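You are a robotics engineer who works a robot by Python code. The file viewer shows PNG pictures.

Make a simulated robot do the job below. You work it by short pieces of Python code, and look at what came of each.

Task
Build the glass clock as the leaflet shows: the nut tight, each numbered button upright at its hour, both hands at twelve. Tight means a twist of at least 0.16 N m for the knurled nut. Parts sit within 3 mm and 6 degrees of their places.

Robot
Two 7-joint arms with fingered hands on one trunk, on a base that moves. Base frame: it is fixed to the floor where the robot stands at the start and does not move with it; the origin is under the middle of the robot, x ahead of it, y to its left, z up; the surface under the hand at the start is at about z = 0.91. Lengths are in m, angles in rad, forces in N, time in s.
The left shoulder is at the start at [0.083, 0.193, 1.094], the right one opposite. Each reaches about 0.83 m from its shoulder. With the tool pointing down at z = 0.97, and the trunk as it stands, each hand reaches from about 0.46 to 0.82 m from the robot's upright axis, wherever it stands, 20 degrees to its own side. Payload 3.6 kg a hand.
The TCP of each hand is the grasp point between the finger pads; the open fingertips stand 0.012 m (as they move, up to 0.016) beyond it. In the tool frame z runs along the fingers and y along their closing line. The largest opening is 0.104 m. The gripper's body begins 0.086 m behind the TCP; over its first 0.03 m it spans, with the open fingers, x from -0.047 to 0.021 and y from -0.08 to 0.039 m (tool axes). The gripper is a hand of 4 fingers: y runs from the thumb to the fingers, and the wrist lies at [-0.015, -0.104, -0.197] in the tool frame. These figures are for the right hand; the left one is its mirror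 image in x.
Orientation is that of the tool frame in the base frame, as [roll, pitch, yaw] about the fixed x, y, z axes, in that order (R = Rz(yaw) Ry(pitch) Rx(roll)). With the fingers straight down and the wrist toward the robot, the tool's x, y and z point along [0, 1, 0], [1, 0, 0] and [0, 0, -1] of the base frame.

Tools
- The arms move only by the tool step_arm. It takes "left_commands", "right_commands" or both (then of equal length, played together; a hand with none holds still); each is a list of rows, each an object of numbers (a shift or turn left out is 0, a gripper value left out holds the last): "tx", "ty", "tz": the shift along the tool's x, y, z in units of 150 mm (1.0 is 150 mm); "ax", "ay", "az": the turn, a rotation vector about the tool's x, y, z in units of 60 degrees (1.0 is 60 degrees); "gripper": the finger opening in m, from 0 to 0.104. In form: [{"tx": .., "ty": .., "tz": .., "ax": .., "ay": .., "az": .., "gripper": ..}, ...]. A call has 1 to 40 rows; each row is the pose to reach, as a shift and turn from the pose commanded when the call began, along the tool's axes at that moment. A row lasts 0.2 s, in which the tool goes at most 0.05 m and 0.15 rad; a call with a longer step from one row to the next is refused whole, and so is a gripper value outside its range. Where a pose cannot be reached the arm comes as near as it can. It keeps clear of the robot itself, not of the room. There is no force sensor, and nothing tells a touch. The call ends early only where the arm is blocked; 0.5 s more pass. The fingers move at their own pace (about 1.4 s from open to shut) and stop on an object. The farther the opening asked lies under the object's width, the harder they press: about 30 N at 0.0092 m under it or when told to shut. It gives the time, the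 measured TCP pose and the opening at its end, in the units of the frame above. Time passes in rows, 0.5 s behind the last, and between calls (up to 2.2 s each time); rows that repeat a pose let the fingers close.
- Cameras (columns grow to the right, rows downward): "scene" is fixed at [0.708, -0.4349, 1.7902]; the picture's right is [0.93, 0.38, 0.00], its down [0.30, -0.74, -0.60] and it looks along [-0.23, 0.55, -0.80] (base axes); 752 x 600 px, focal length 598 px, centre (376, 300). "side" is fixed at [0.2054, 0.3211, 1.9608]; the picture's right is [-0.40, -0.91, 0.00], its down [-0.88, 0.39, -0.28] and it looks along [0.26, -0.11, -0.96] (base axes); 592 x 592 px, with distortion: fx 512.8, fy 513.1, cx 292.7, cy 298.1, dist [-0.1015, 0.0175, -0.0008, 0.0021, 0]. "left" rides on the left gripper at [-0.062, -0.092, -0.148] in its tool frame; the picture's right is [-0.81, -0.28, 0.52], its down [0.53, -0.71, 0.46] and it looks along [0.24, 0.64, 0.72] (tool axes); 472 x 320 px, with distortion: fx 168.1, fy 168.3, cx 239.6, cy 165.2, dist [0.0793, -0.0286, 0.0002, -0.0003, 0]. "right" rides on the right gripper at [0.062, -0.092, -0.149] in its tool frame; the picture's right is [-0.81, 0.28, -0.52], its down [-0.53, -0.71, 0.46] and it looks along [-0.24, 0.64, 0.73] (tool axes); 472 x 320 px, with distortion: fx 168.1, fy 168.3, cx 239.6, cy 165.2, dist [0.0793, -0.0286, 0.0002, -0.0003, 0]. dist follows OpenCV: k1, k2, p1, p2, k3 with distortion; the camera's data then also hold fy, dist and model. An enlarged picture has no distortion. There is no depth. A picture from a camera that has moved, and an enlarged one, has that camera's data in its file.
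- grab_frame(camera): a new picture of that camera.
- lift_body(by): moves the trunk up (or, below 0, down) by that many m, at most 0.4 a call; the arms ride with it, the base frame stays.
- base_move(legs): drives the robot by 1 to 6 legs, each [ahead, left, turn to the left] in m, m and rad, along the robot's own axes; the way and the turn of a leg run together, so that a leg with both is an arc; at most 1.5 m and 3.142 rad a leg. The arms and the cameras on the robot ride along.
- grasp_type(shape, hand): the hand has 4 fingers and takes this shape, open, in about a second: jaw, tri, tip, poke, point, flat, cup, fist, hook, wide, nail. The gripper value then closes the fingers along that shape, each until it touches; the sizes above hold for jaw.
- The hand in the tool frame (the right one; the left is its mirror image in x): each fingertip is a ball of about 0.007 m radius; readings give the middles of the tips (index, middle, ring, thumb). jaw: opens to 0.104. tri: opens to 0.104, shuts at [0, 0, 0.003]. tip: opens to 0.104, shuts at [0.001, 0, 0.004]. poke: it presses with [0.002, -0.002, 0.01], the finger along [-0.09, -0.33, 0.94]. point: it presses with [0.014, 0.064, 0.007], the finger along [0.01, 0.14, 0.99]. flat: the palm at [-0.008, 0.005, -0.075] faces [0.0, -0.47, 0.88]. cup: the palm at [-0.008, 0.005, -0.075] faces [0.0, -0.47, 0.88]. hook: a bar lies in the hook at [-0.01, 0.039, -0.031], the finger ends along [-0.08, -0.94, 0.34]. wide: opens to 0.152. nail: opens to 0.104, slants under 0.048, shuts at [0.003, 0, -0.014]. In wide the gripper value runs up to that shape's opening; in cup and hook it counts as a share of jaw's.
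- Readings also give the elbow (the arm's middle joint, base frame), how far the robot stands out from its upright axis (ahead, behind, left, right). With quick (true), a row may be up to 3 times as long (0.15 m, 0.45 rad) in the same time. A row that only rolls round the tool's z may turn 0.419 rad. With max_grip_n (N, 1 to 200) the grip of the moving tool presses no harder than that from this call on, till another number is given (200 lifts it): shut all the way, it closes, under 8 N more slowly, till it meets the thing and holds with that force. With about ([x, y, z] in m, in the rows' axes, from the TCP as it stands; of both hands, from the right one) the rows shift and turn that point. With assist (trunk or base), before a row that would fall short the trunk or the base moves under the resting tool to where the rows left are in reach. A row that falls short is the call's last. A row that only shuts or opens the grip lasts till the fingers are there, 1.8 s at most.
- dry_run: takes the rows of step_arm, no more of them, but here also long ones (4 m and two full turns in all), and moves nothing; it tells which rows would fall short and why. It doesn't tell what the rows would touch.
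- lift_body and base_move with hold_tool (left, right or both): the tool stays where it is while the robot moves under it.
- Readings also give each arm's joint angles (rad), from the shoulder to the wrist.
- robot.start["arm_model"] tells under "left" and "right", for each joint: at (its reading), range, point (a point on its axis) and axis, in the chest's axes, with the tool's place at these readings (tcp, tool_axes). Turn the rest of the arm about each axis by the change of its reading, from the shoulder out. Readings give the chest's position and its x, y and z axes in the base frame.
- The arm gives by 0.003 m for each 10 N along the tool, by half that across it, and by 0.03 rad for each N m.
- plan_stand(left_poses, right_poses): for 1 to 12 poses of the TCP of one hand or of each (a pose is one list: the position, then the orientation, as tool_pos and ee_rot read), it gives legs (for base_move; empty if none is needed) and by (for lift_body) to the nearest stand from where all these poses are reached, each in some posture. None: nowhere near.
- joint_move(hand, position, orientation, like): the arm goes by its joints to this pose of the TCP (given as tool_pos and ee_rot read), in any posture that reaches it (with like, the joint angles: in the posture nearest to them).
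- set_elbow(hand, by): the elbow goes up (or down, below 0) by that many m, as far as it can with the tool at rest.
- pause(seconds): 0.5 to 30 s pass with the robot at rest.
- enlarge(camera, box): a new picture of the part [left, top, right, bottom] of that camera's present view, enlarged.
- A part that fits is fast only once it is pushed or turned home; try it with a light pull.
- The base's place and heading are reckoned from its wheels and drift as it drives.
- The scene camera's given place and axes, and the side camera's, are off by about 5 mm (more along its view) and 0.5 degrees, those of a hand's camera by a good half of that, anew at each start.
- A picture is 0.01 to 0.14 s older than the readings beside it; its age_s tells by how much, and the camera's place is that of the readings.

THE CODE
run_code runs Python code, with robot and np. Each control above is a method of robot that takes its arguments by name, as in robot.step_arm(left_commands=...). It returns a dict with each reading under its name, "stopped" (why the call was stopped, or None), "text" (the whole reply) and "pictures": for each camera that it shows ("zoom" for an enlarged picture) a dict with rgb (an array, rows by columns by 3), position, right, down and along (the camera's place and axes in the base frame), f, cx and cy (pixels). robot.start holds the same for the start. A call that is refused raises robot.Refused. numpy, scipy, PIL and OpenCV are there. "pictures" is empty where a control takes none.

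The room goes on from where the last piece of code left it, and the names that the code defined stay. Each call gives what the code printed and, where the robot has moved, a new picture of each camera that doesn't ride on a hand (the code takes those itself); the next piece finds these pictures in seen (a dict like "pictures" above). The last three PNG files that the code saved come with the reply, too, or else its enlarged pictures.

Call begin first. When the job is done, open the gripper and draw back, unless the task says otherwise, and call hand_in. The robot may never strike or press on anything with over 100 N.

Request:
begin()

```text
The code runs in /workdir/runs/start0.
t: 0.0
left_tool_pos: [0.3864, 0.305, 1.1669]
left_ee_rot: [3.141, 0.0, 1.57]
left_grip_width: 0.1036
left_shape: jaw
left_fingertips: [[-0.0058, 0.0583, 0.0032], [0.0111, 0.0588, 0.0037], [0.0278, 0.0599, -0.0005], [-0.0001, -0.059, 0.0018]]
left_joint angles: [2.368, 1.248, -0.737, 2.061, 1.658, -2.011, 0.777]
left_elbow: [0.1937, 0.4819, 1.1423]
right_tool_pos: [0.4134, -0.0764, 1.2033]
right_ee_rot: [-3.141, 0.003, 1.572]
right_grip_width: 0.1035
right_shape: jaw
right_fingertips: [[0.0057, 0.0582, 0.0027], [-0.0108, 0.059, 0.0039], [-0.0277, 0.0593, -0.0003], [-0.0001, -0.0584, 0.0015]]
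right_joint angles: [2.69, 0.56, -1.082, 1.909, -1.506, 2.011, -1.801]
right_elbow: [0.3128, -0.3351, 1.2488]
trunk travel left (down, up): [-0.325, 0.211]
robot x, y, heading: [0.0004, -0.0013, 0.002]
stands out: [0.489, 0.279, 0.556, 0.408]
chest position: [0.0653, -0.0003, 1.1046]
chest axes: [[0.8388, 0.0, -0.5444], [0.0, 1.0, 0.0], [0.5444, 0.0, 0.8388]]
at 0 s; pictures: scene, side
```

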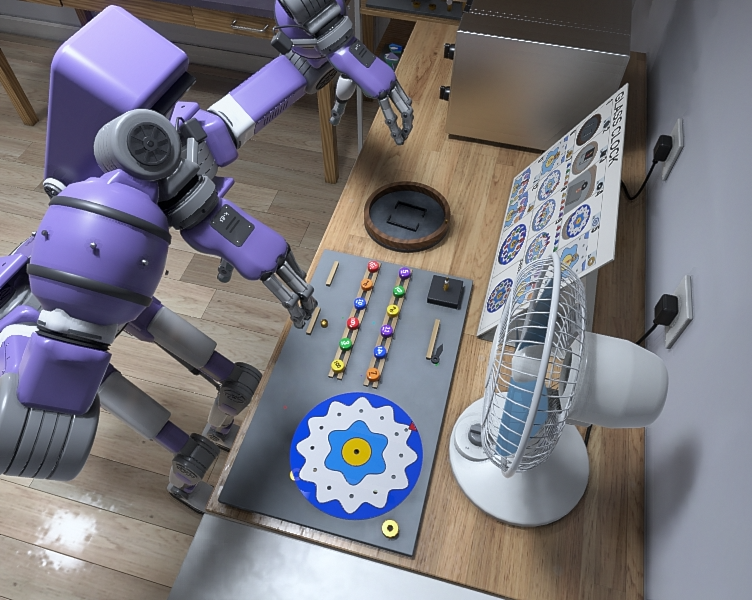

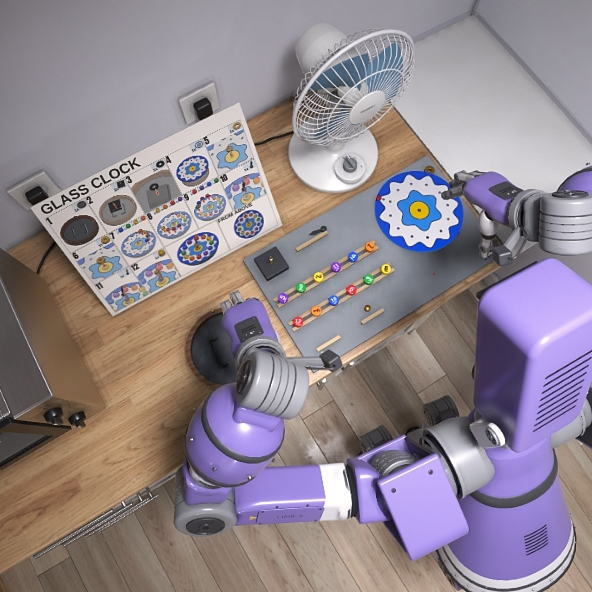

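```python
from PIL import Image
import cv2
print(robot.start.keys())
print(robot.start['arm_model'])
r=robot.enlarge(camera='side', box=[20,90,300,330])
print(r['text'])
print({k:(v if k!='rgb' else v.shape) for k,v in r['pictures']['zoom'].items()})
```

```text
dict_keys(['stopped', 'text', 't', 'left_tool_pos', 'left_ee_rot', 'left_grip_width', 'left_shape', 'left_fingertips', 'left_joint angles', 'left_elbow', 'right_tool_pos', 'right_ee_rot', 'right_grip_width', 'right_shape', 'right_fingertips', 'right_joint angles', 'right_elbow', 'trunk travel left (down, up)', 'robot x, y, heading', 'stands out', 'chest position', 'chest axes', 'pictures', 'arm_model'])
{'left': {'at': [2.36771, 1.24774, -0.73705, 2.06088, 1.65789, -2.0101, 0.7772], 'range': [[-1.15192, 2.96706], [-0.40143, 2.56563], [-2.56563, 2.56563], [0.03491, 2.51327], [-2.86234, 2.86234], [-2.00713, 2.00713], [-3.00197, 3.00197]], 'point': [[0.02, 0.1246, 0.0], [0.02, 0.1926, 0.0], [0.0408, 0.2814, 0.0213], [0.0868, 0.4822, 0.0992], [0.0749, 0.4452, 0.1877], [0.0399, 0.3209, 0.335], [0.0916, 0.3209, 0.3161]], 'axis': [[0.0, -1.0, 0.0], [-0.7152, 0.0, 0.699], [-0.2219, -0.9483, -0.2271], [0.9714, -0.2351, 0.0323], [0.1786, 0.6347, -0.7519], [-0.2401, -0.7129, -0.6588], [-0.9396, 0.0, 0.3424]], 'slides': [False, False, False, False, False, False, False], 'tcp': [0.2349, 0.3059, 0.2263], 'tool_axes': [[0.0, 1.0, 0.0], [0.8389, 0.0, 0.5443], [0.5443, 0.0, -0.8389]]}, 'right': {'at': [2.68973, 0.5606, -1.08141, 1.90904, -1.50692, 2.0101, -1.80118], 'range': [[-1.15192, 2.96706], [-0.40143, 2.56563], [-2.56563, 2.56563], [0.03491, 2.51327], [-2.86234, 2.86234], [-2.00713, 2.00713], [-3.00197, 3.00197]], 'point': [[0.02, -0.1246, 0.0], [0.02, -0.1926, 0.0], [0.0546, -0.2424, 0.0713], [0.129, -0.3367, 0.256], [0.1068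, -0.2629, 0.3143], [0.0425, -0.0902, 0.3807], [0.0942, -0.0903, 0.3619]], 'axis': [[0.0, -1.0, 0.0], [0.8996, 0.0, -0.4366], [0.3698, -0.5317, 0.7619], [-0.9032, -0.3982, 0.1605], [-0.3284, 0.8816, 0.3391], [-0.3335, 0.2277, -0.9148], [0.9395, -0.0006, -0.3426]], 'slides': [False, False, False, False, False, False, False], 'tcp': [0.2375, -0.0754, 0.272], 'tool_axes': [[0.0003, 1.0, -0.0009], [0.839, 0.0002, 0.5441], [0.5441, -0.0009, -0.839]]}}
2.01 times; it has an f, cx and cy of its own
{'position': array([0.2054, 0.3211, 1.9608]), 'right': array([-0.4044, -0.9146,  0.    ]), 'down': array([-0.8776,  0.388 , -0.2815]), 'along': array([ 0.2574, -0.1138, -0.9596]), 'f': 1031.9, 'cx': 577.2, 'cy': 482.1, 'age_s': 0.07, 'rgb': (592, 592, 3)}
at 0 s; pictures: 002_zoom.png
```

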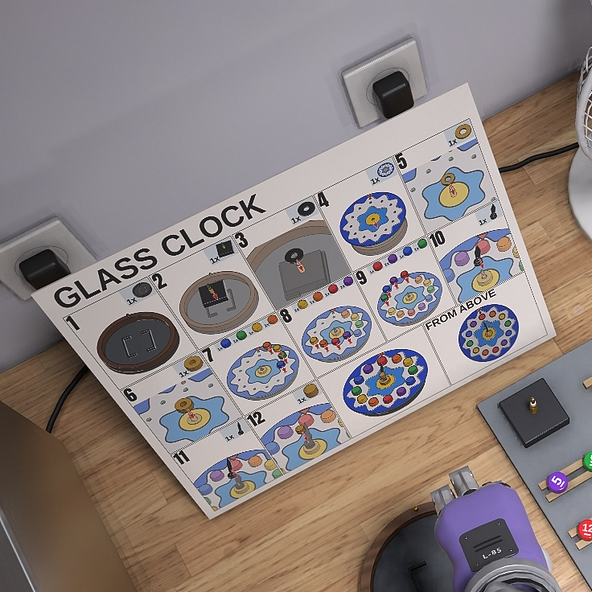

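```python
def zoom(cam, box, name=None):
    r=robot.enlarge(camera=cam, box=[int(b) for b in box])
    p=r['pictures']['zoom']
    if name: Image.fromarray(p['rgb']).save(name)
    return p
def ray(p,u,v):
    x=(u-p['cx'])/p['f']; y=(v-p['cy'])/p.get('fy',p['f'])
    if p.get('dist') is not None:
        K=np.array([[p['f'],0,p['cx']],[0,p.get('fy',p['f']),p['cy']],[0,0,1]])
        x,y=cv2.undistortPointsIter(np.array([[[u,v]]],float),K,np.array(p['dist'],float),None,None,(3,100,1e-10))[0,0]
    d=np.array(p['right'])*x+np.array(p['down'])*y+np.array(p['along'])
    return np.array(p['position']),d/np.linalg.norm(d)
def onz(p,u,v,z):
    o,d=ray(p,u,v); return o+d*(z-o[2])/d[2]
def proj(p,X):
    X=np.atleast_2d(X)-np.array(p['position'])
    z=X@np.array(p['along']); x=X@np.array(p['right'])/z; y=X@np.array(p['down'])/z
    if p.get('dist') is not None:
        k1,k2,p1,p2,k3=p['dist']; r2=x*x+y*y; s=1+k1*r2+k2*r2*r2+k3*r2**3
        x,y=x*s+2*p1*x*y+p2*(r2+2*x*x), y*s+p1*(r2+2*y*y)+2*p2*x*y
    return np.stack([x*p['f']+p['cx'],y*p.get('fy',p['f'])+p['cy']],1)
def tri(*obs):
    A=np.zeros((3,3));b=np.zeros(3);rs=[]
    for p,u,v in obs:
        o,d=ray(p,u,v);M=np.eye(3)-np.outer(d,d);A+=M;b+=M@o;rs.append((o,M))
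    X=np.linalg.solve(A,b)
    return X,[np.linalg.norm(M@(X-o)) for o,M in rs]
S0=robot.start['pictures']
print({k:(v if k!='rgb' else v.shape) for k,v in S0['side'].items()})
# leaflet corners
Z=r['pictures']['zoom']
cs=[(32,293),(467,82),(556,334),(210,518)]
tiles=[]
for y0 in (95,165,235):
    for x0 in (25,105,185):
        tiles.append(zoom('side',[x0,y0,x0+98,y0+98]))
np.set_printoptions(precision=4,suppress=True,linewidth=160)
W,H=2000,1400
Hm=cv2.getPerspectiveTransform(np.float32([[0,0],[W,0],[W,H],[0,H]]),np.float32(cs))
uu,vv=np.meshgrid(np.arange(W),np.arange(H))
q=cv2.perspectiveTransform(np.stack([uu,vv],-1).astype(np.float32),Hm)
d=((q[...,0:1]-Z['cx'])/Z['f'])*Z['right']+((q[...,1:2]-Z['cy'])/Z['f'])*Z['down']+Z['along']
X=(d+Z['position']).reshape(-1,3)
out=np.zeros((H,W,3),np.uint8);best=np.full((H,W),1e9)
for t in tiles:
    uv=proj(t,X).reshape(H,W,2).astype(np.float32)
    im=cv2.remap(t['rgb'],uv[...,0],uv[...,1],cv2.INTER_CUBIC)
    sc=np.max(np.abs(uv-296),-1)
    m=(sc<best)&(sc<295);out[m]=im[m];best[m]=sc[m]
leaf=out
Image.fromarray(out[100:780,:1200]).save('l1.png')
Image.fromarray(out[100:1000,1000:]).save('l2.png')
Image.fromarray(out[560:,:1300]).save('l3.png')
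```

```text
{'position': array([0.2054, 0.3211, 1.9608]), 'right': array([-0.4044, -0.9146,  0.    ]), 'down': array([-0.8776,  0.388 , -0.2815]), 'along': array([ 0.2574, -0.1138, -0.9596]), 'f': 512.8, 'cx': 292.7, 'cy': 298.1, 'fy': 513.1, 'dist': array([-0.1015,  0.0175, -0.0008,  0.0021,  0.    ]), 'model': 'radial', 'age_s': 0.07, 'rgb': (592, 592, 3)}
at 0 s; pictures: l1.png, l2.png, l3.png
```

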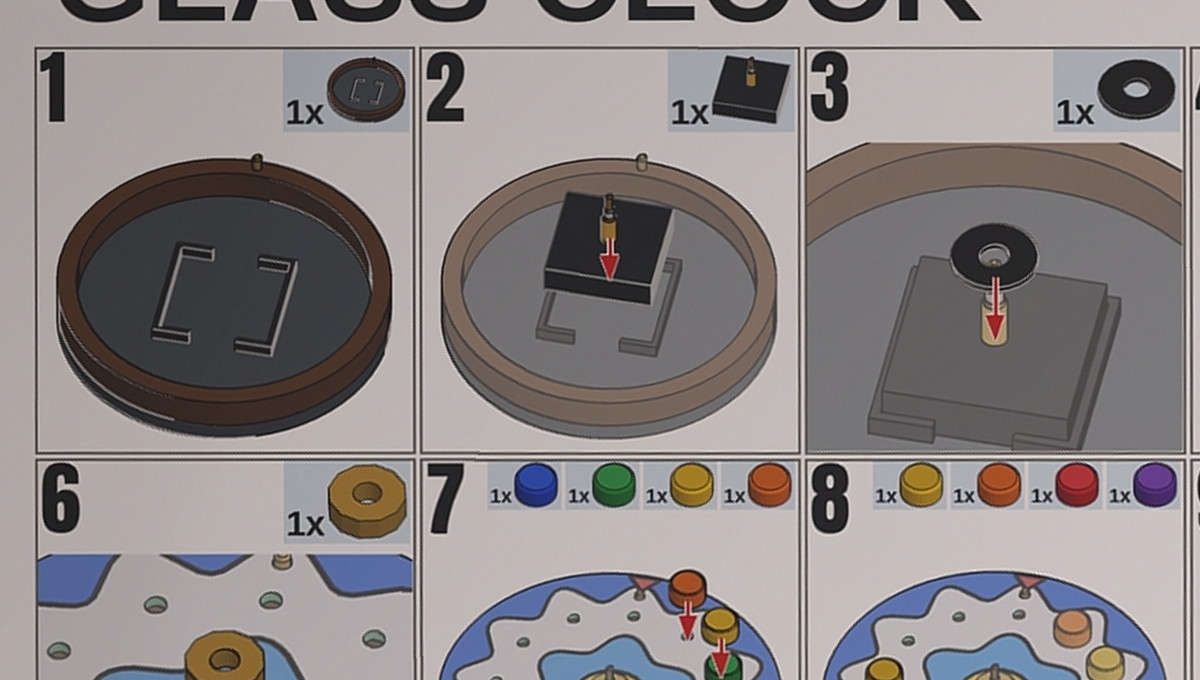

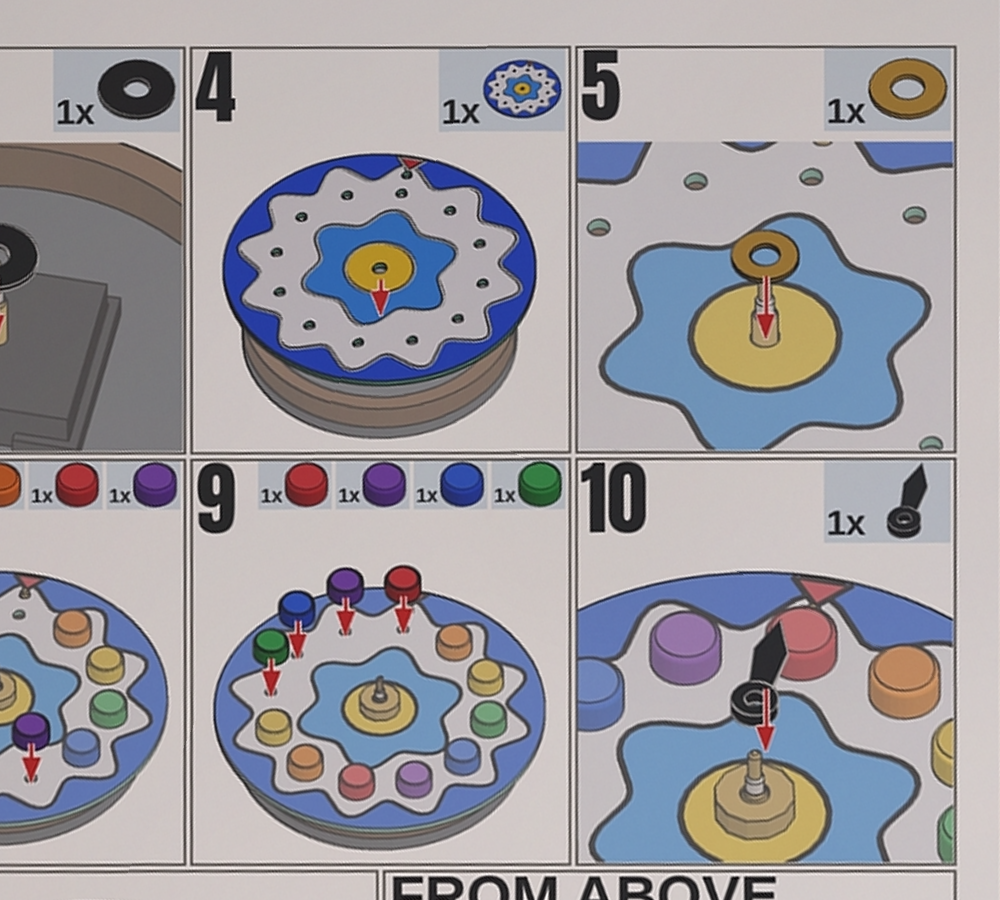

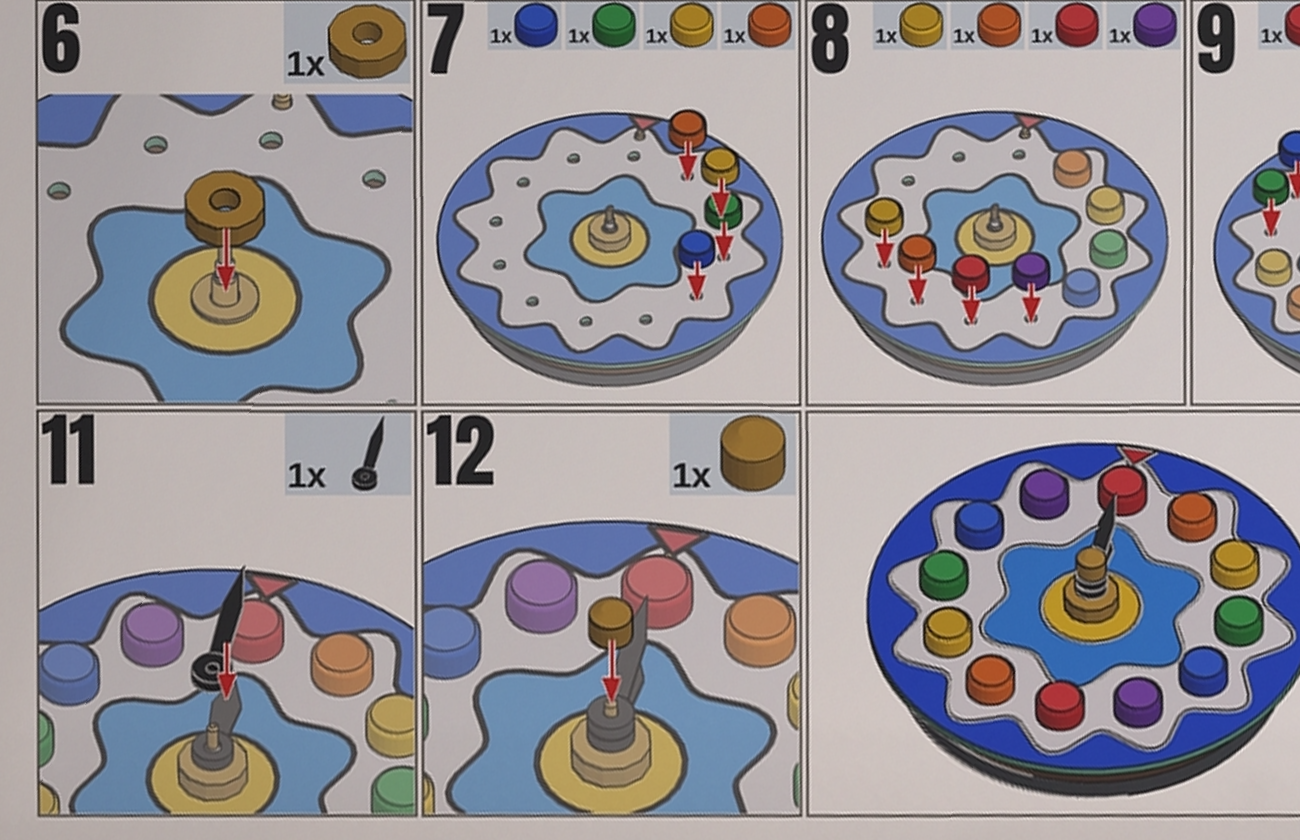

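```python
Image.fromarray(leaf[930:,1300:]).resize((1400,940),Image.LANCZOS).save('l1.png')
a=zoom('scene',[280,170,490,380],'a.png')
b=zoom('scene',[240,350,460,570],'b.png')
```

```text
at 0 s; pictures: l1.png, a.png, b.png
```

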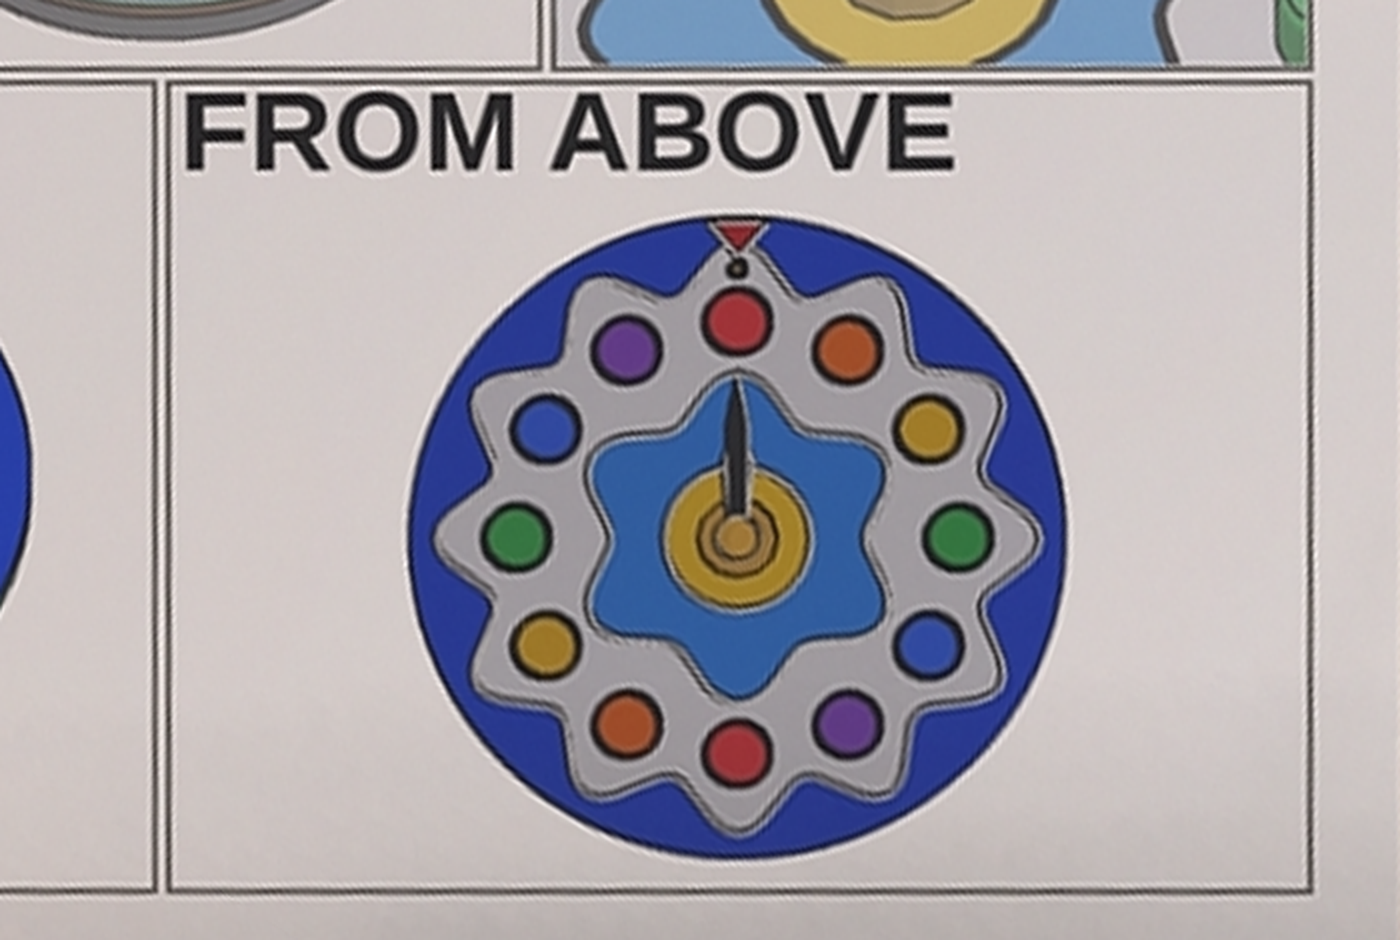

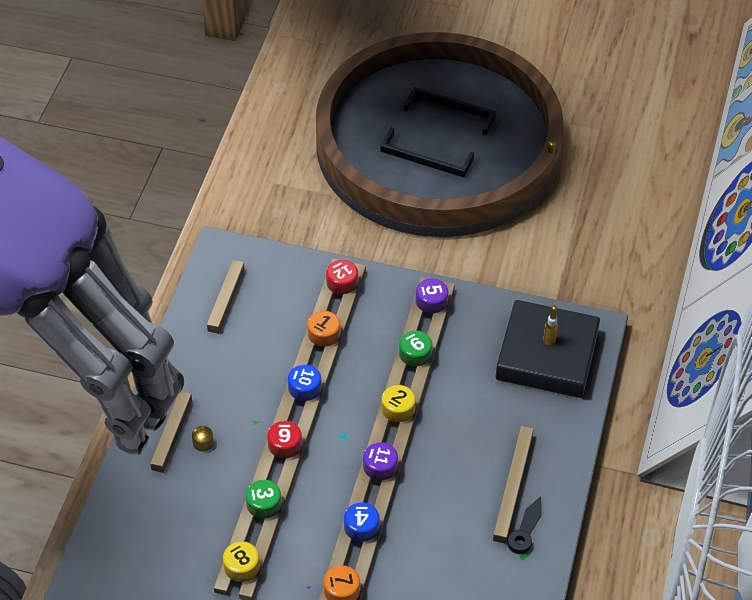

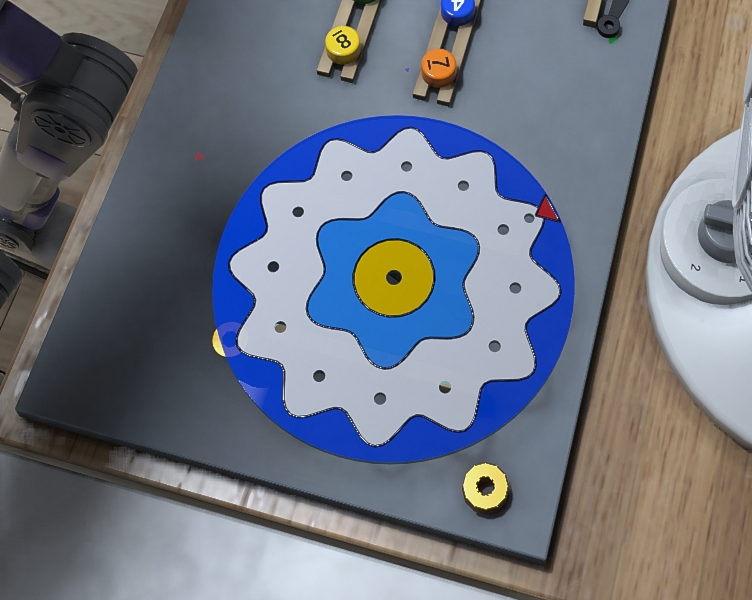

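```python
c=zoom('side',[340,130,510,300],'a.png')
d=zoom('side',[235,200,415,380],'b.png')
L=robot.grab_frame(camera='left')['pictures']['left'];R_=robot.grab_frame(camera='right')['pictures']['right']
Image.fromarray(np.vstack([L['rgb'],R_['rgb']])).resize((944,1280),Image.LANCZOS).save('c.png')
```

```text
at 0 s; pictures: a.png, b.png, c.png
```

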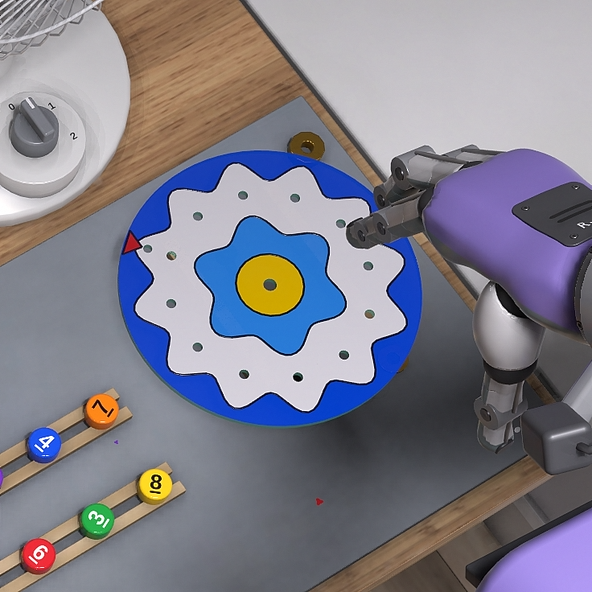

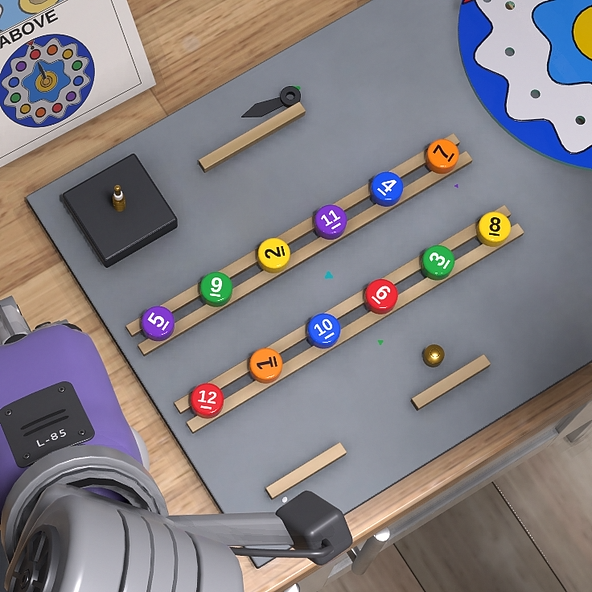

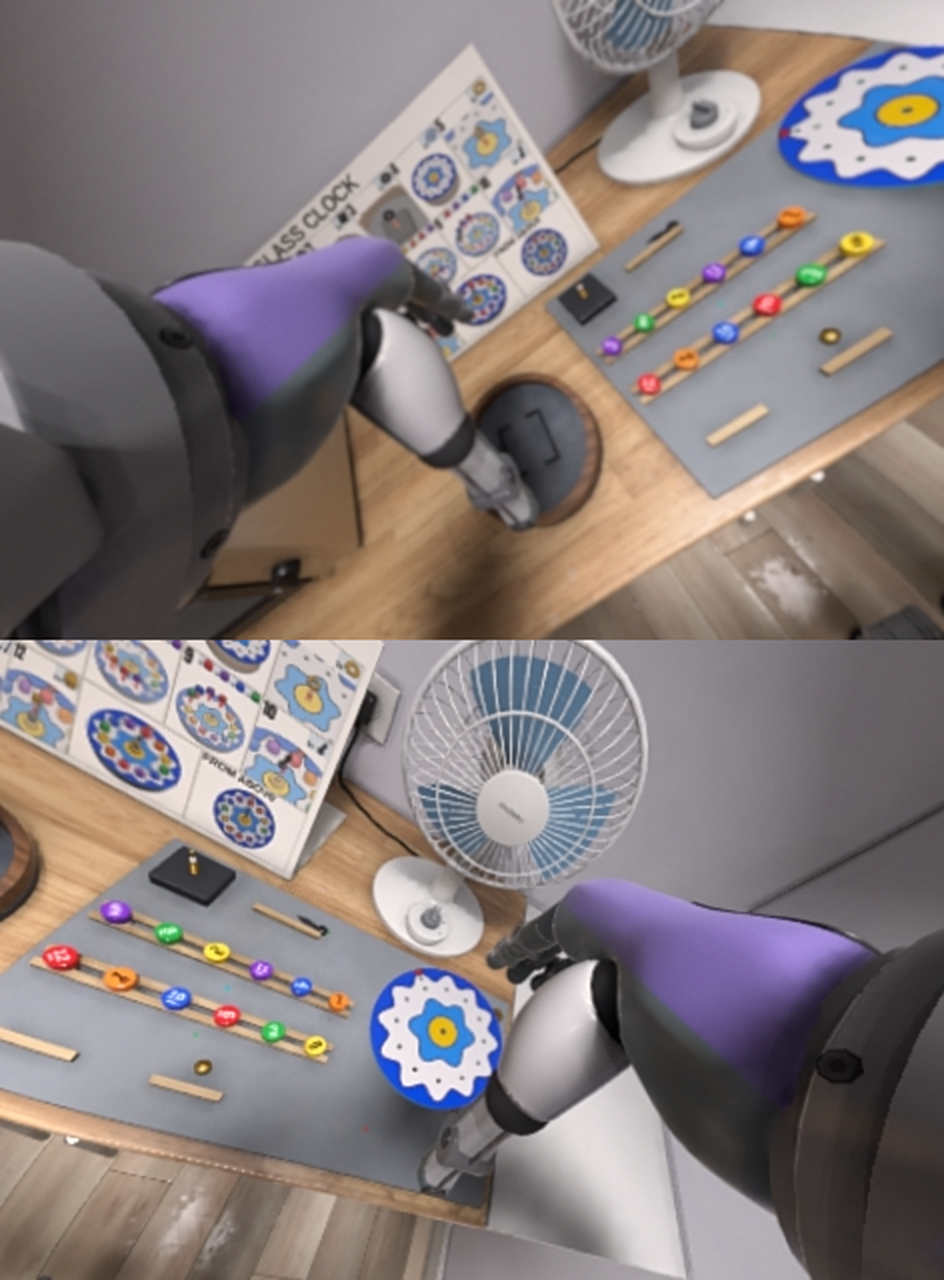

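```python
pts={
'dial c':((b,394,277),(c,270,285)),
'dial pin hole':((b,529,218),(c,148,248)),
'dial h12':((b,503,229),(c,172,256)),
'dial h6':((b,280,327),(c,370,314)),
'dial h3':((b,445,386),(c,295,198)),
'dial h9':((b,346,176),(c,244,374)),
'nut':((b,486,485),(c,306,146)),
'mat corner':((b,546,560),(c,303,97)),
'b12':((a,342,273),(d,207,399)),
'b5':((a,432,293),(d,157,322)),
'b8':((a,241,558),(d,494,226)),
'b7':((a,342,580),(d,443,154)),
'cap':((a,203,435),(d,434,355)),
'hour hub':((a,519,540),(d,291,96)),
'hour tip':((a,540,496),(d,242,116)),
'shaft top':((a,554,307),(d,117,186)),
'mat c2':((a,627,314),(d,27,198)),
'mov c1':((a,514,299),(d,61,197)),
'mov c2':((a,600,316),(d,135,154)),
'mov c3':((a,586,382),(d,177,219)),
'mov c4':((a,497,364),(d,105,262)),
'red speck':((b,199,156),(c,319,501)),
'cyan speck':((a,344,437),(d,329,275)),
}
for k,v in pts.items():
    X,e=tri(*v);print(k,X,np.round(e,4))
z1=zoom('scene',[270,430,370,530],'a.png')
z2=zoom('scene',[340,450,440,550],'b.png')
z3=zoom('side',[370,160,470,260],'c.png')
```

```text
dial c [ 0.549  -0.1287  0.9529] [0.0029 0.0029]
dial pin hole [ 0.6042 -0.0694  0.9526] [0.0029 0.0029]
dial h12 [ 0.5931 -0.0809  0.9525] [0.0032 0.0032]
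dial h6 [ 0.5047 -0.177   0.9539] [0.0027 0.0027]
dial h3 [ 0.5971 -0.1728  0.9531] [0.0026 0.0026]
dial h9 [ 0.5009 -0.0847  0.9534] [0.0029 0.0029]
nut [ 0.634  -0.2062  0.9368] [0.0018 0.0018]
mat corner [ 0.6732 -0.2267  0.9268] [0.003 0.003]
b12 [0.4322 0.2132 0.9448] [0.0048 0.0048]
b5 [0.4912 0.2213 0.9426] [0.0045 0.0045]
b8 [ 0.4606 -0.0028  0.9453] [0.0033 0.0033]
b7 [0.5189 0.0053 0.9454] [0.0038 0.0038]
cap [0.4012 0.0694 0.9384] [0.0044 0.0044]
hour hub [0.6013 0.0754 0.9326] [0.0038 0.0038]
hour tip [0.6026 0.1107 0.9295] [0.0039 0.0039]
shaft top [0.573  0.212  0.9776] [0.0041 0.0041]
mat c2 [0.6092 0.2642 0.9266] [0.0053 0.0053]
mov c1 [0.5638 0.2346 0.9662] [0.0189 0.0189]
mov c2 [0.5938 0.1991 0.9896] [0.0148 0.0148]
mov c3 [0.5799 0.1894 0.9241] [0.03 0.03]
mov c4 [0.5478 0.2264 0.8938] [0.0061 0.0061]
red speck [ 0.4115 -0.0963  0.9317] [0.0031 0.0031]
cyan speck [0.4784 0.1055 0.9299] [0.0042 0.0042]
at 0 s; pictures: a.png, b.png, c.png
```

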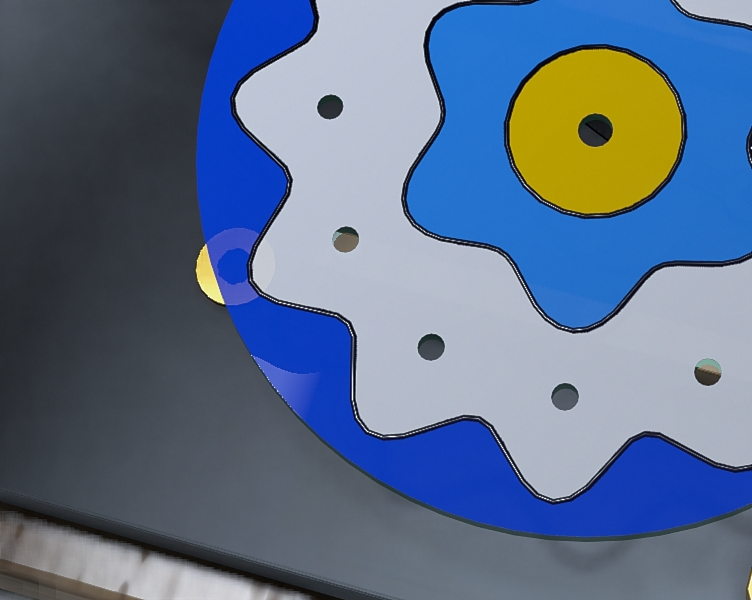

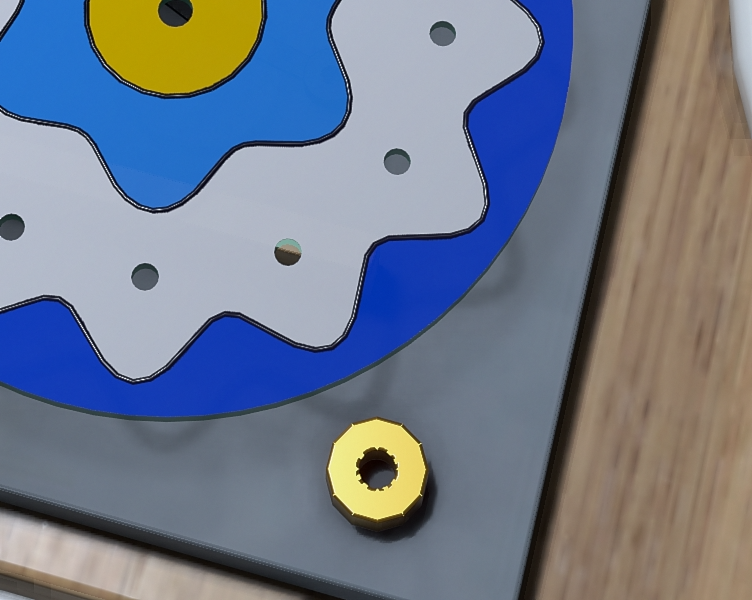

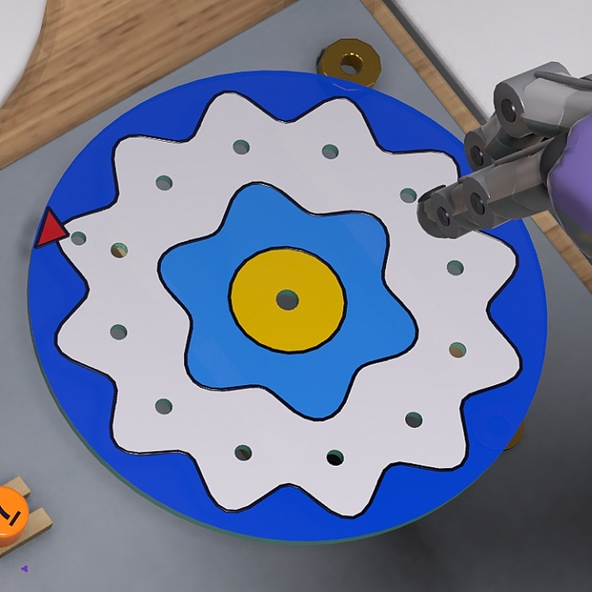

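```python
def avgzoom(cam,box,n=6):
    ps=[zoom(cam,box) for i in range(n)]
    p=dict(ps[0]);p['rgbf']=np.mean([q['rgb'].astype(np.float32) for q in ps],0);p['rgb']=p['rgbf'].round().astype(np.uint8);return p
def seethru(p):
    im=p['rgbf'];g=cv2.GaussianBlur(im,(0,0),1.0)
    out=np.zeros(im.shape[:2])+128
    hsv=cv2.cvtColor(p['rgb'],cv2.COLOR_RGB2HSV).astype(int)
    R,G,B=[g[...,i] for i in range(3)]
    masks=[(B>120)&(G<85)&(R<90),(B>160)&(G>100)&(R<90),(R>160)&(G>160)&(B>160),(R>150)&(G>130)&(B<60)]
    for m,ch,k in zip(masks,[0,0,1,2],[8,8,20,8]):
        m=cv2.erode(m.astype(np.uint8),np.ones((5,5)))>0
        if m.sum()==0: continue
        v=g[...,ch];out[m]=128+(v[m]-np.median(v[m]))*k
    return np.clip(out,0,255).astype(np.uint8)
p1=avgzoom('scene',[285,385,430,528]);p2=avgzoom('side',[370,162,470,258])
Image.fromarray(seethru(p1)).save('a.png');Image.fromarray(seethru(p2)).save('b.png')
p3=zoom('right',[170,150,270,250],'c.png')
```

```text
at 0 s; pictures: a.png, b.png, c.png
```

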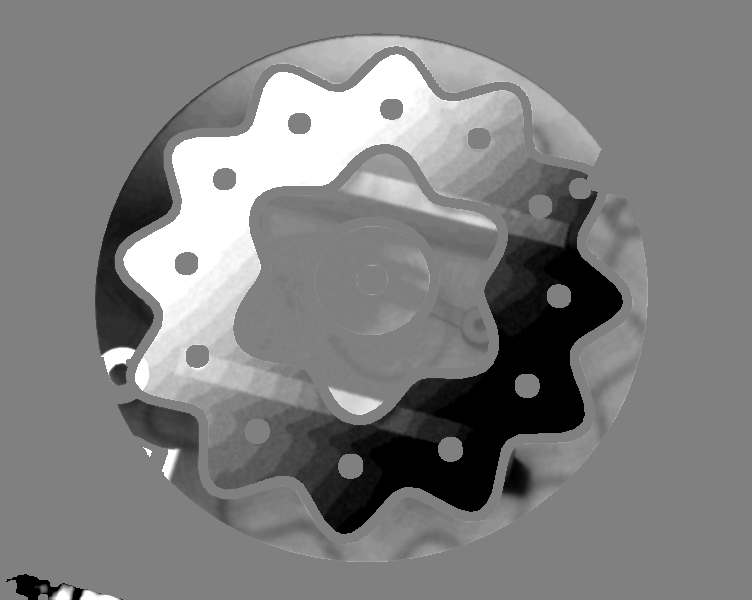

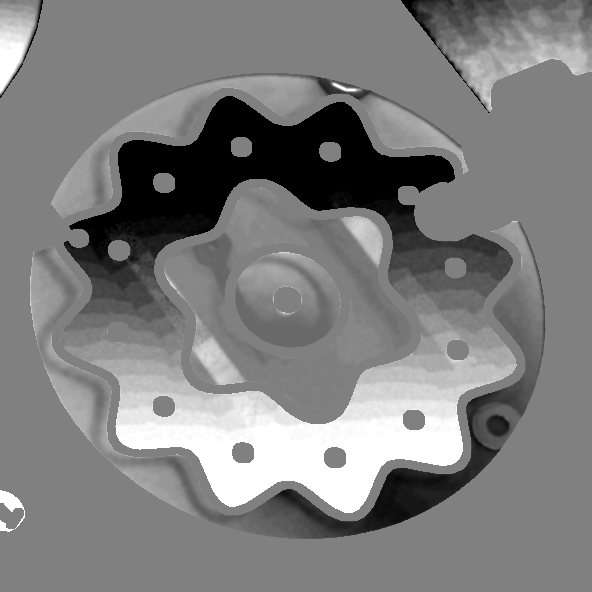

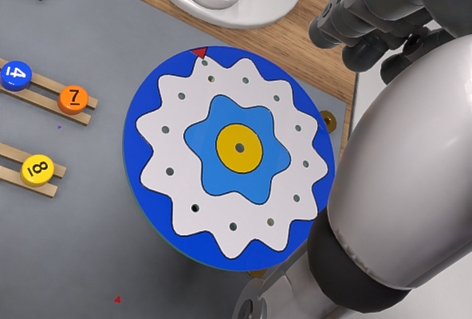

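```python
def seethru(p,sg=30):
    im=p['rgbf'];g=cv2.GaussianBlur(im,(0,0),1.0)
    out=np.zeros(im.shape[:2])+128
    R,G,B=[g[...,i] for i in range(3)]
    masks=[(B>120)&(G<85)&(R<90),(B>160)&(G>100)&(R<90),(R>130)&(G>130)&(B>130),(R>150)&(G>130)&(B<60)]
    yy,xx=np.mgrid[:im.shape[0],:im.shape[1]]/500.
    for m,ch,k in zip(masks,[0,0,None,2],[12,20,45,10]):
        m=cv2.erode(m.astype(np.uint8),np.ones((7,7)))
        n,lab,st,_=cv2.connectedComponentsWithStats(m)
        if n<2: continue
        m=(lab==1+np.argmax(st[1:,4])) if ch!=0 or k==20 else m>0
        v=g[...,ch] if ch is not None else g.mean(-1)
        A=np.stack([xx**i*yy**j for i in range(4) for j in range(4-i)],-1)
        if ch==2 or k==20: A=A[...,:1]
        co=np.linalg.lstsq(A[m],v[m],rcond=None)[0]
        out[m]=128+(v[m]-A[m]@co)*k
    return np.clip(out,0,255).astype(np.uint8)
Image.fromarray(seethru(p1)).save('a.png');Image.fromarray(seethru(p2)).save('b.png')
p3=zoom('left',[370,10,470,110],'c.png')
```

```text
at 0 s; pictures: a.png, b.png, c.png
```

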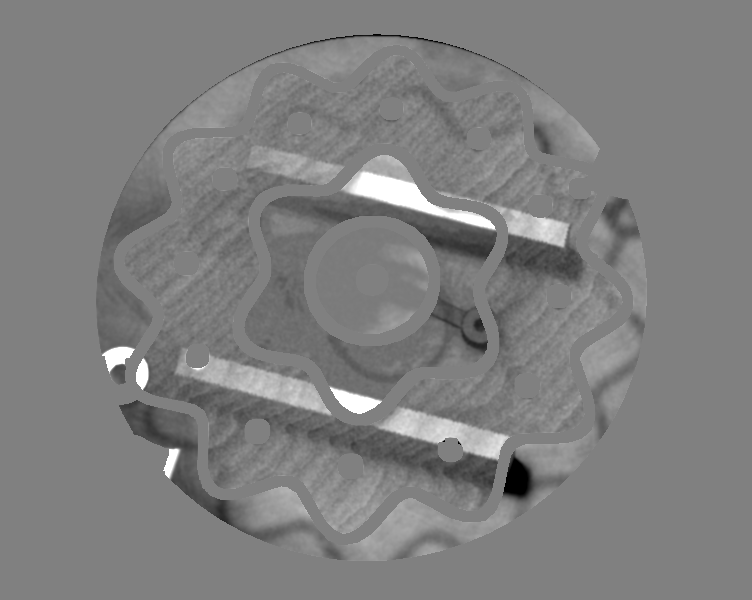

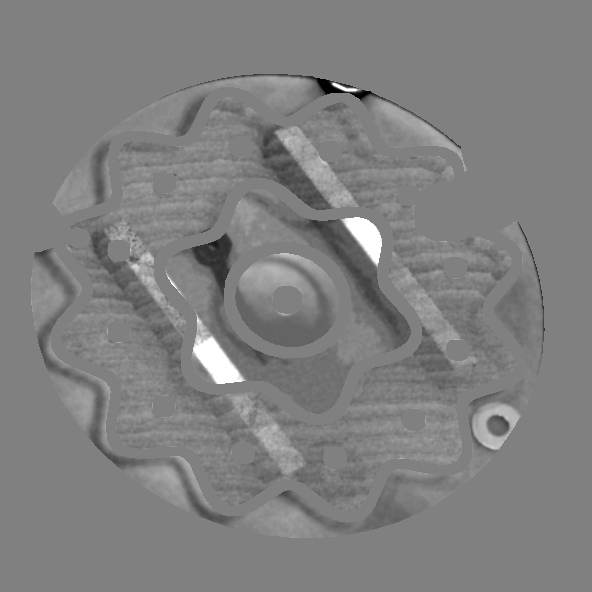

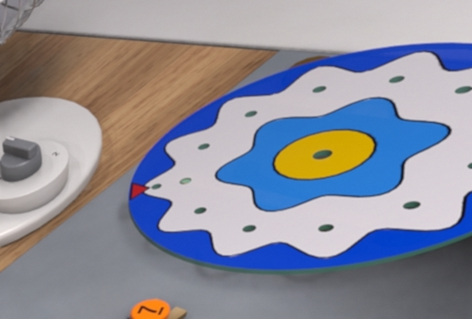

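```python
import time, os
print(os.cpu_count())
from scipy.spatial.transform import Rotation as Ro
from scipy.optimize import least_squares
AM=robot.start['arm_model']
ST={k:v for k,v in robot.start.items() if k not in('pictures','arm_model','text')}
def upd(r):
    for k,v in r.items():
        if k not in('pictures','text'): ST[k]=v
    return r
def meas(h): return np.array(ST[h+'_tool_pos'],float),Ro.from_euler('xyz',ST[h+'_ee_rot']).as_matrix()
def eul(R): return Ro.from_matrix(R).as_euler('xyz').tolist()
R0=np.array([[0,1,0],[1,0,0],[0,0,-1.]]).T
def Rz(d): return Ro.from_euler('z',d,degrees=True).as_matrix()
def Rx(d): return Ro.from_euler('x',d,degrees=True).as_matrix()
def Ry(d): return Ro.from_euler('y',d,degrees=True).as_matrix()
def Rd(yaw,tx=0,ty=0): return Rz(yaw)@R0@Rx(tx)@Ry(ty)
def chest(): return np.array(ST['chest position']),np.array(ST['chest axes']).T
def fk(h,q,ch=None):
    m=AM[h];R=np.eye(3);t=np.zeros(3);P=[];A=[]
    for i in range(7):
        ax=np.array(m['axis'][i]);ax=ax/np.linalg.norm(ax);p=np.array(m['point'][i])
        P.append(R@p+t);A.append(R@ax)
        Ri=cv2.Rodrigues(ax*(q[i]-m['at'][i]))[0]
        t=t+R@(p-Ri@p);R=R@Ri
    cp,cR=ch or chest()
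    return cp+cR@(R@np.array(m['tcp'])+t),cR@R@np.array(m['tool_axes']).T,np.array(P)@cR.T+cp,np.array(A)@cR.T
def ik(h,p,R,q0=None,ch=None,it=60,mar=0.03):
    q=np.array(ST[h+'_joint angles'] if q0 is None else q0,float);rg=np.array(AM[h]['range']);lo,hi=rg[:,0]+mar,rg[:,1]-mar
    q=np.clip(q,lo,hi)
    for k in range(it):
        x,Rr,P,A=fk(h,q,ch)
        e=np.r_[p-x,0.3*cv2.Rodrigues(R@Rr.T)[0].ravel()]
        if np.linalg.norm(e)<3e-4: break
        J=np.vstack([np.cross(A,x-P).T,0.3*A.T]);w=np.ones(7)
        for _ in range(3):
            Jw=J*w;dq=Jw.T@np.linalg.solve(Jw@Jw.T+1e-4*np.eye(6),e)
            bad=((q<=lo+1e-6)&(dq<0))|((q>=hi-1e-6)&(dq>0))
            if not bad.any():break
            w[bad]=0
        dq*=min(1,0.3/max(np.abs(dq).max(),1e-9));q=np.clip(q+dq,lo,hi)
    return q,np.linalg.norm(e)
for h in('left','right'):
    x,R,P,A=fk(h,ST[h+'_joint angles']);print(x,meas(h)[0]);print(P)
def yawrange(h,p,tx=0,ty=0,ch=None):
    out=[]
    q00,e=ik(h,np.array(p),Rd(0,tx,ty),ch=ch)
    for s in(-1,1):
        q=q00;last=None
        for y in range(0,200,10):
            q,e=ik(h,np.array(p),Rd(s*y,tx,ty),q,ch=ch,it=25)
            if e>2e-3:
                if last is not None: break
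            else: last=s*y
        out.append(last)
    return out
print(onz(a,440,115,0.945),onz(a,551,147,0.95))
for n,p in dict(case=(.42,.33,.96),mov=(.57,.21,.93),b12=(.43,.21,.935),b8=(.46,0,.935),cap=(.4,.07,.93),rub=(.49,-.12,.925),nut=(.634,-.206,.93)).items():
    print(n,yawrange('left',p),yawrange('right',p))
```

```text
2
[0.3853 0.3058 1.1665] [0.3864 0.305  1.1669]
[[0.0821 0.1243 1.0937]
 [0.0821 0.1923 1.0937]
 [0.1111 0.2811 1.1003]
 [0.192  0.4819 1.1406]
 [0.2302 0.4449 1.2213]
 [0.281  0.3206 1.3639]
 [0.3141 0.3207 1.3199]]
[ 0.4124 -0.0757  1.2032] [ 0.4134 -0.0764  1.2033]
[[ 0.0821 -0.1249  1.0937]
 [ 0.0821 -0.1929  1.0937]
 [ 0.1499 -0.2427  1.1347]
 [ 0.3129 -0.3368  1.2492]
 [ 0.326  -0.263   1.3101]
 [ 0.3082 -0.0902  1.4007]
 [ 0.3413 -0.0904  1.3568]]
[0.4447 0.3732 0.945 ] [0.5265 0.3684 0.95  ]
case [-190, 120] [None, 70]
mov [-160, 150] [-10, 50]
b12 [-190, 0] [-20, 80]
b8 [-190, 120] [-190, 60]
cap [-190, 90] [-190, 80]
rub [-170, 70] [-190, 50]
nut [-60, None] [-120, 20]
at 0 s; pictures: none, as the robot has not moved
```

```python
sc,sd=S0['scene'],S0['side']
pts={
'leaf top R':((sc,613,259),(sd,239,103)),
'leaf top L':((sc,628,83),(sd,31,208)),
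'leaf bot R':((sc,477,336),(sd,283,224)),
'fan knob':((sc,476,434),(sd,349,162)),
'oven knob1':((sc,443,93),(sd,56,415)),
'oven knob2':((sc,448,52),(sd,80,420)),
'oven corner bottom':((sc,448,137),(sd,106,407)),
}
for k,v in pts.items():
    X,e=tri(*v);print(k,X,np.round(e,4))
print('fan hub',tri((R_,256,84),(sd,371,105)))
print('leaf bot L',onz(sd,113,316,0.915))
print('table edge',onz(sd,0,577,0.915),onz(sc,206,512,0.915),onz(sc,380,110,0.915))
print('oven',onz(sc,448,137,0.915),onz(sc,545,151,0.915))
Image.fromarray(sd['rgb']).resize((1184,1184),Image.LANCZOS).save('a.png')
Image.fromarray(sc['rgb']).resize((1504,1200),Image.LANCZOS).save('b.png')
```

```text
leaf top R [0.8015 0.1689 1.1742] [0.0043 0.0043]
leaf top L [0.759  0.5835 1.1741] [0.0073 0.0073]
leaf bot R [0.6519 0.1509 0.9242] [0.0044 0.0044]
fan knob [ 0.7073 -0.0386  0.9644] [0.002 0.002]
oven knob1 [0.4195 0.6963 1.0064] [0.0144 0.0144]
oven knob2 [0.4024 0.6371 1.1177] [0.0222 0.0222]
oven corner bottom [0.4348 0.6423 0.9205] [0.0084 0.0084]
fan hub (array([ 0.6837, -0.0411,  1.19  ]), [np.float64(0.002657375283671525), np.float64(0.002657375283671457)])
leaf bot L [0.6046 0.5642 0.915 ]
table edge [0.1994 0.948  0.915 ] [ 0.3796 -0.2792  0.915 ] [0.2581 0.6906 0.915 ]
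oven [0.4393 0.6563 0.915 ] [0.6549 0.6918 0.915 ]
at 0 s; pictures: a.png, b.png
```

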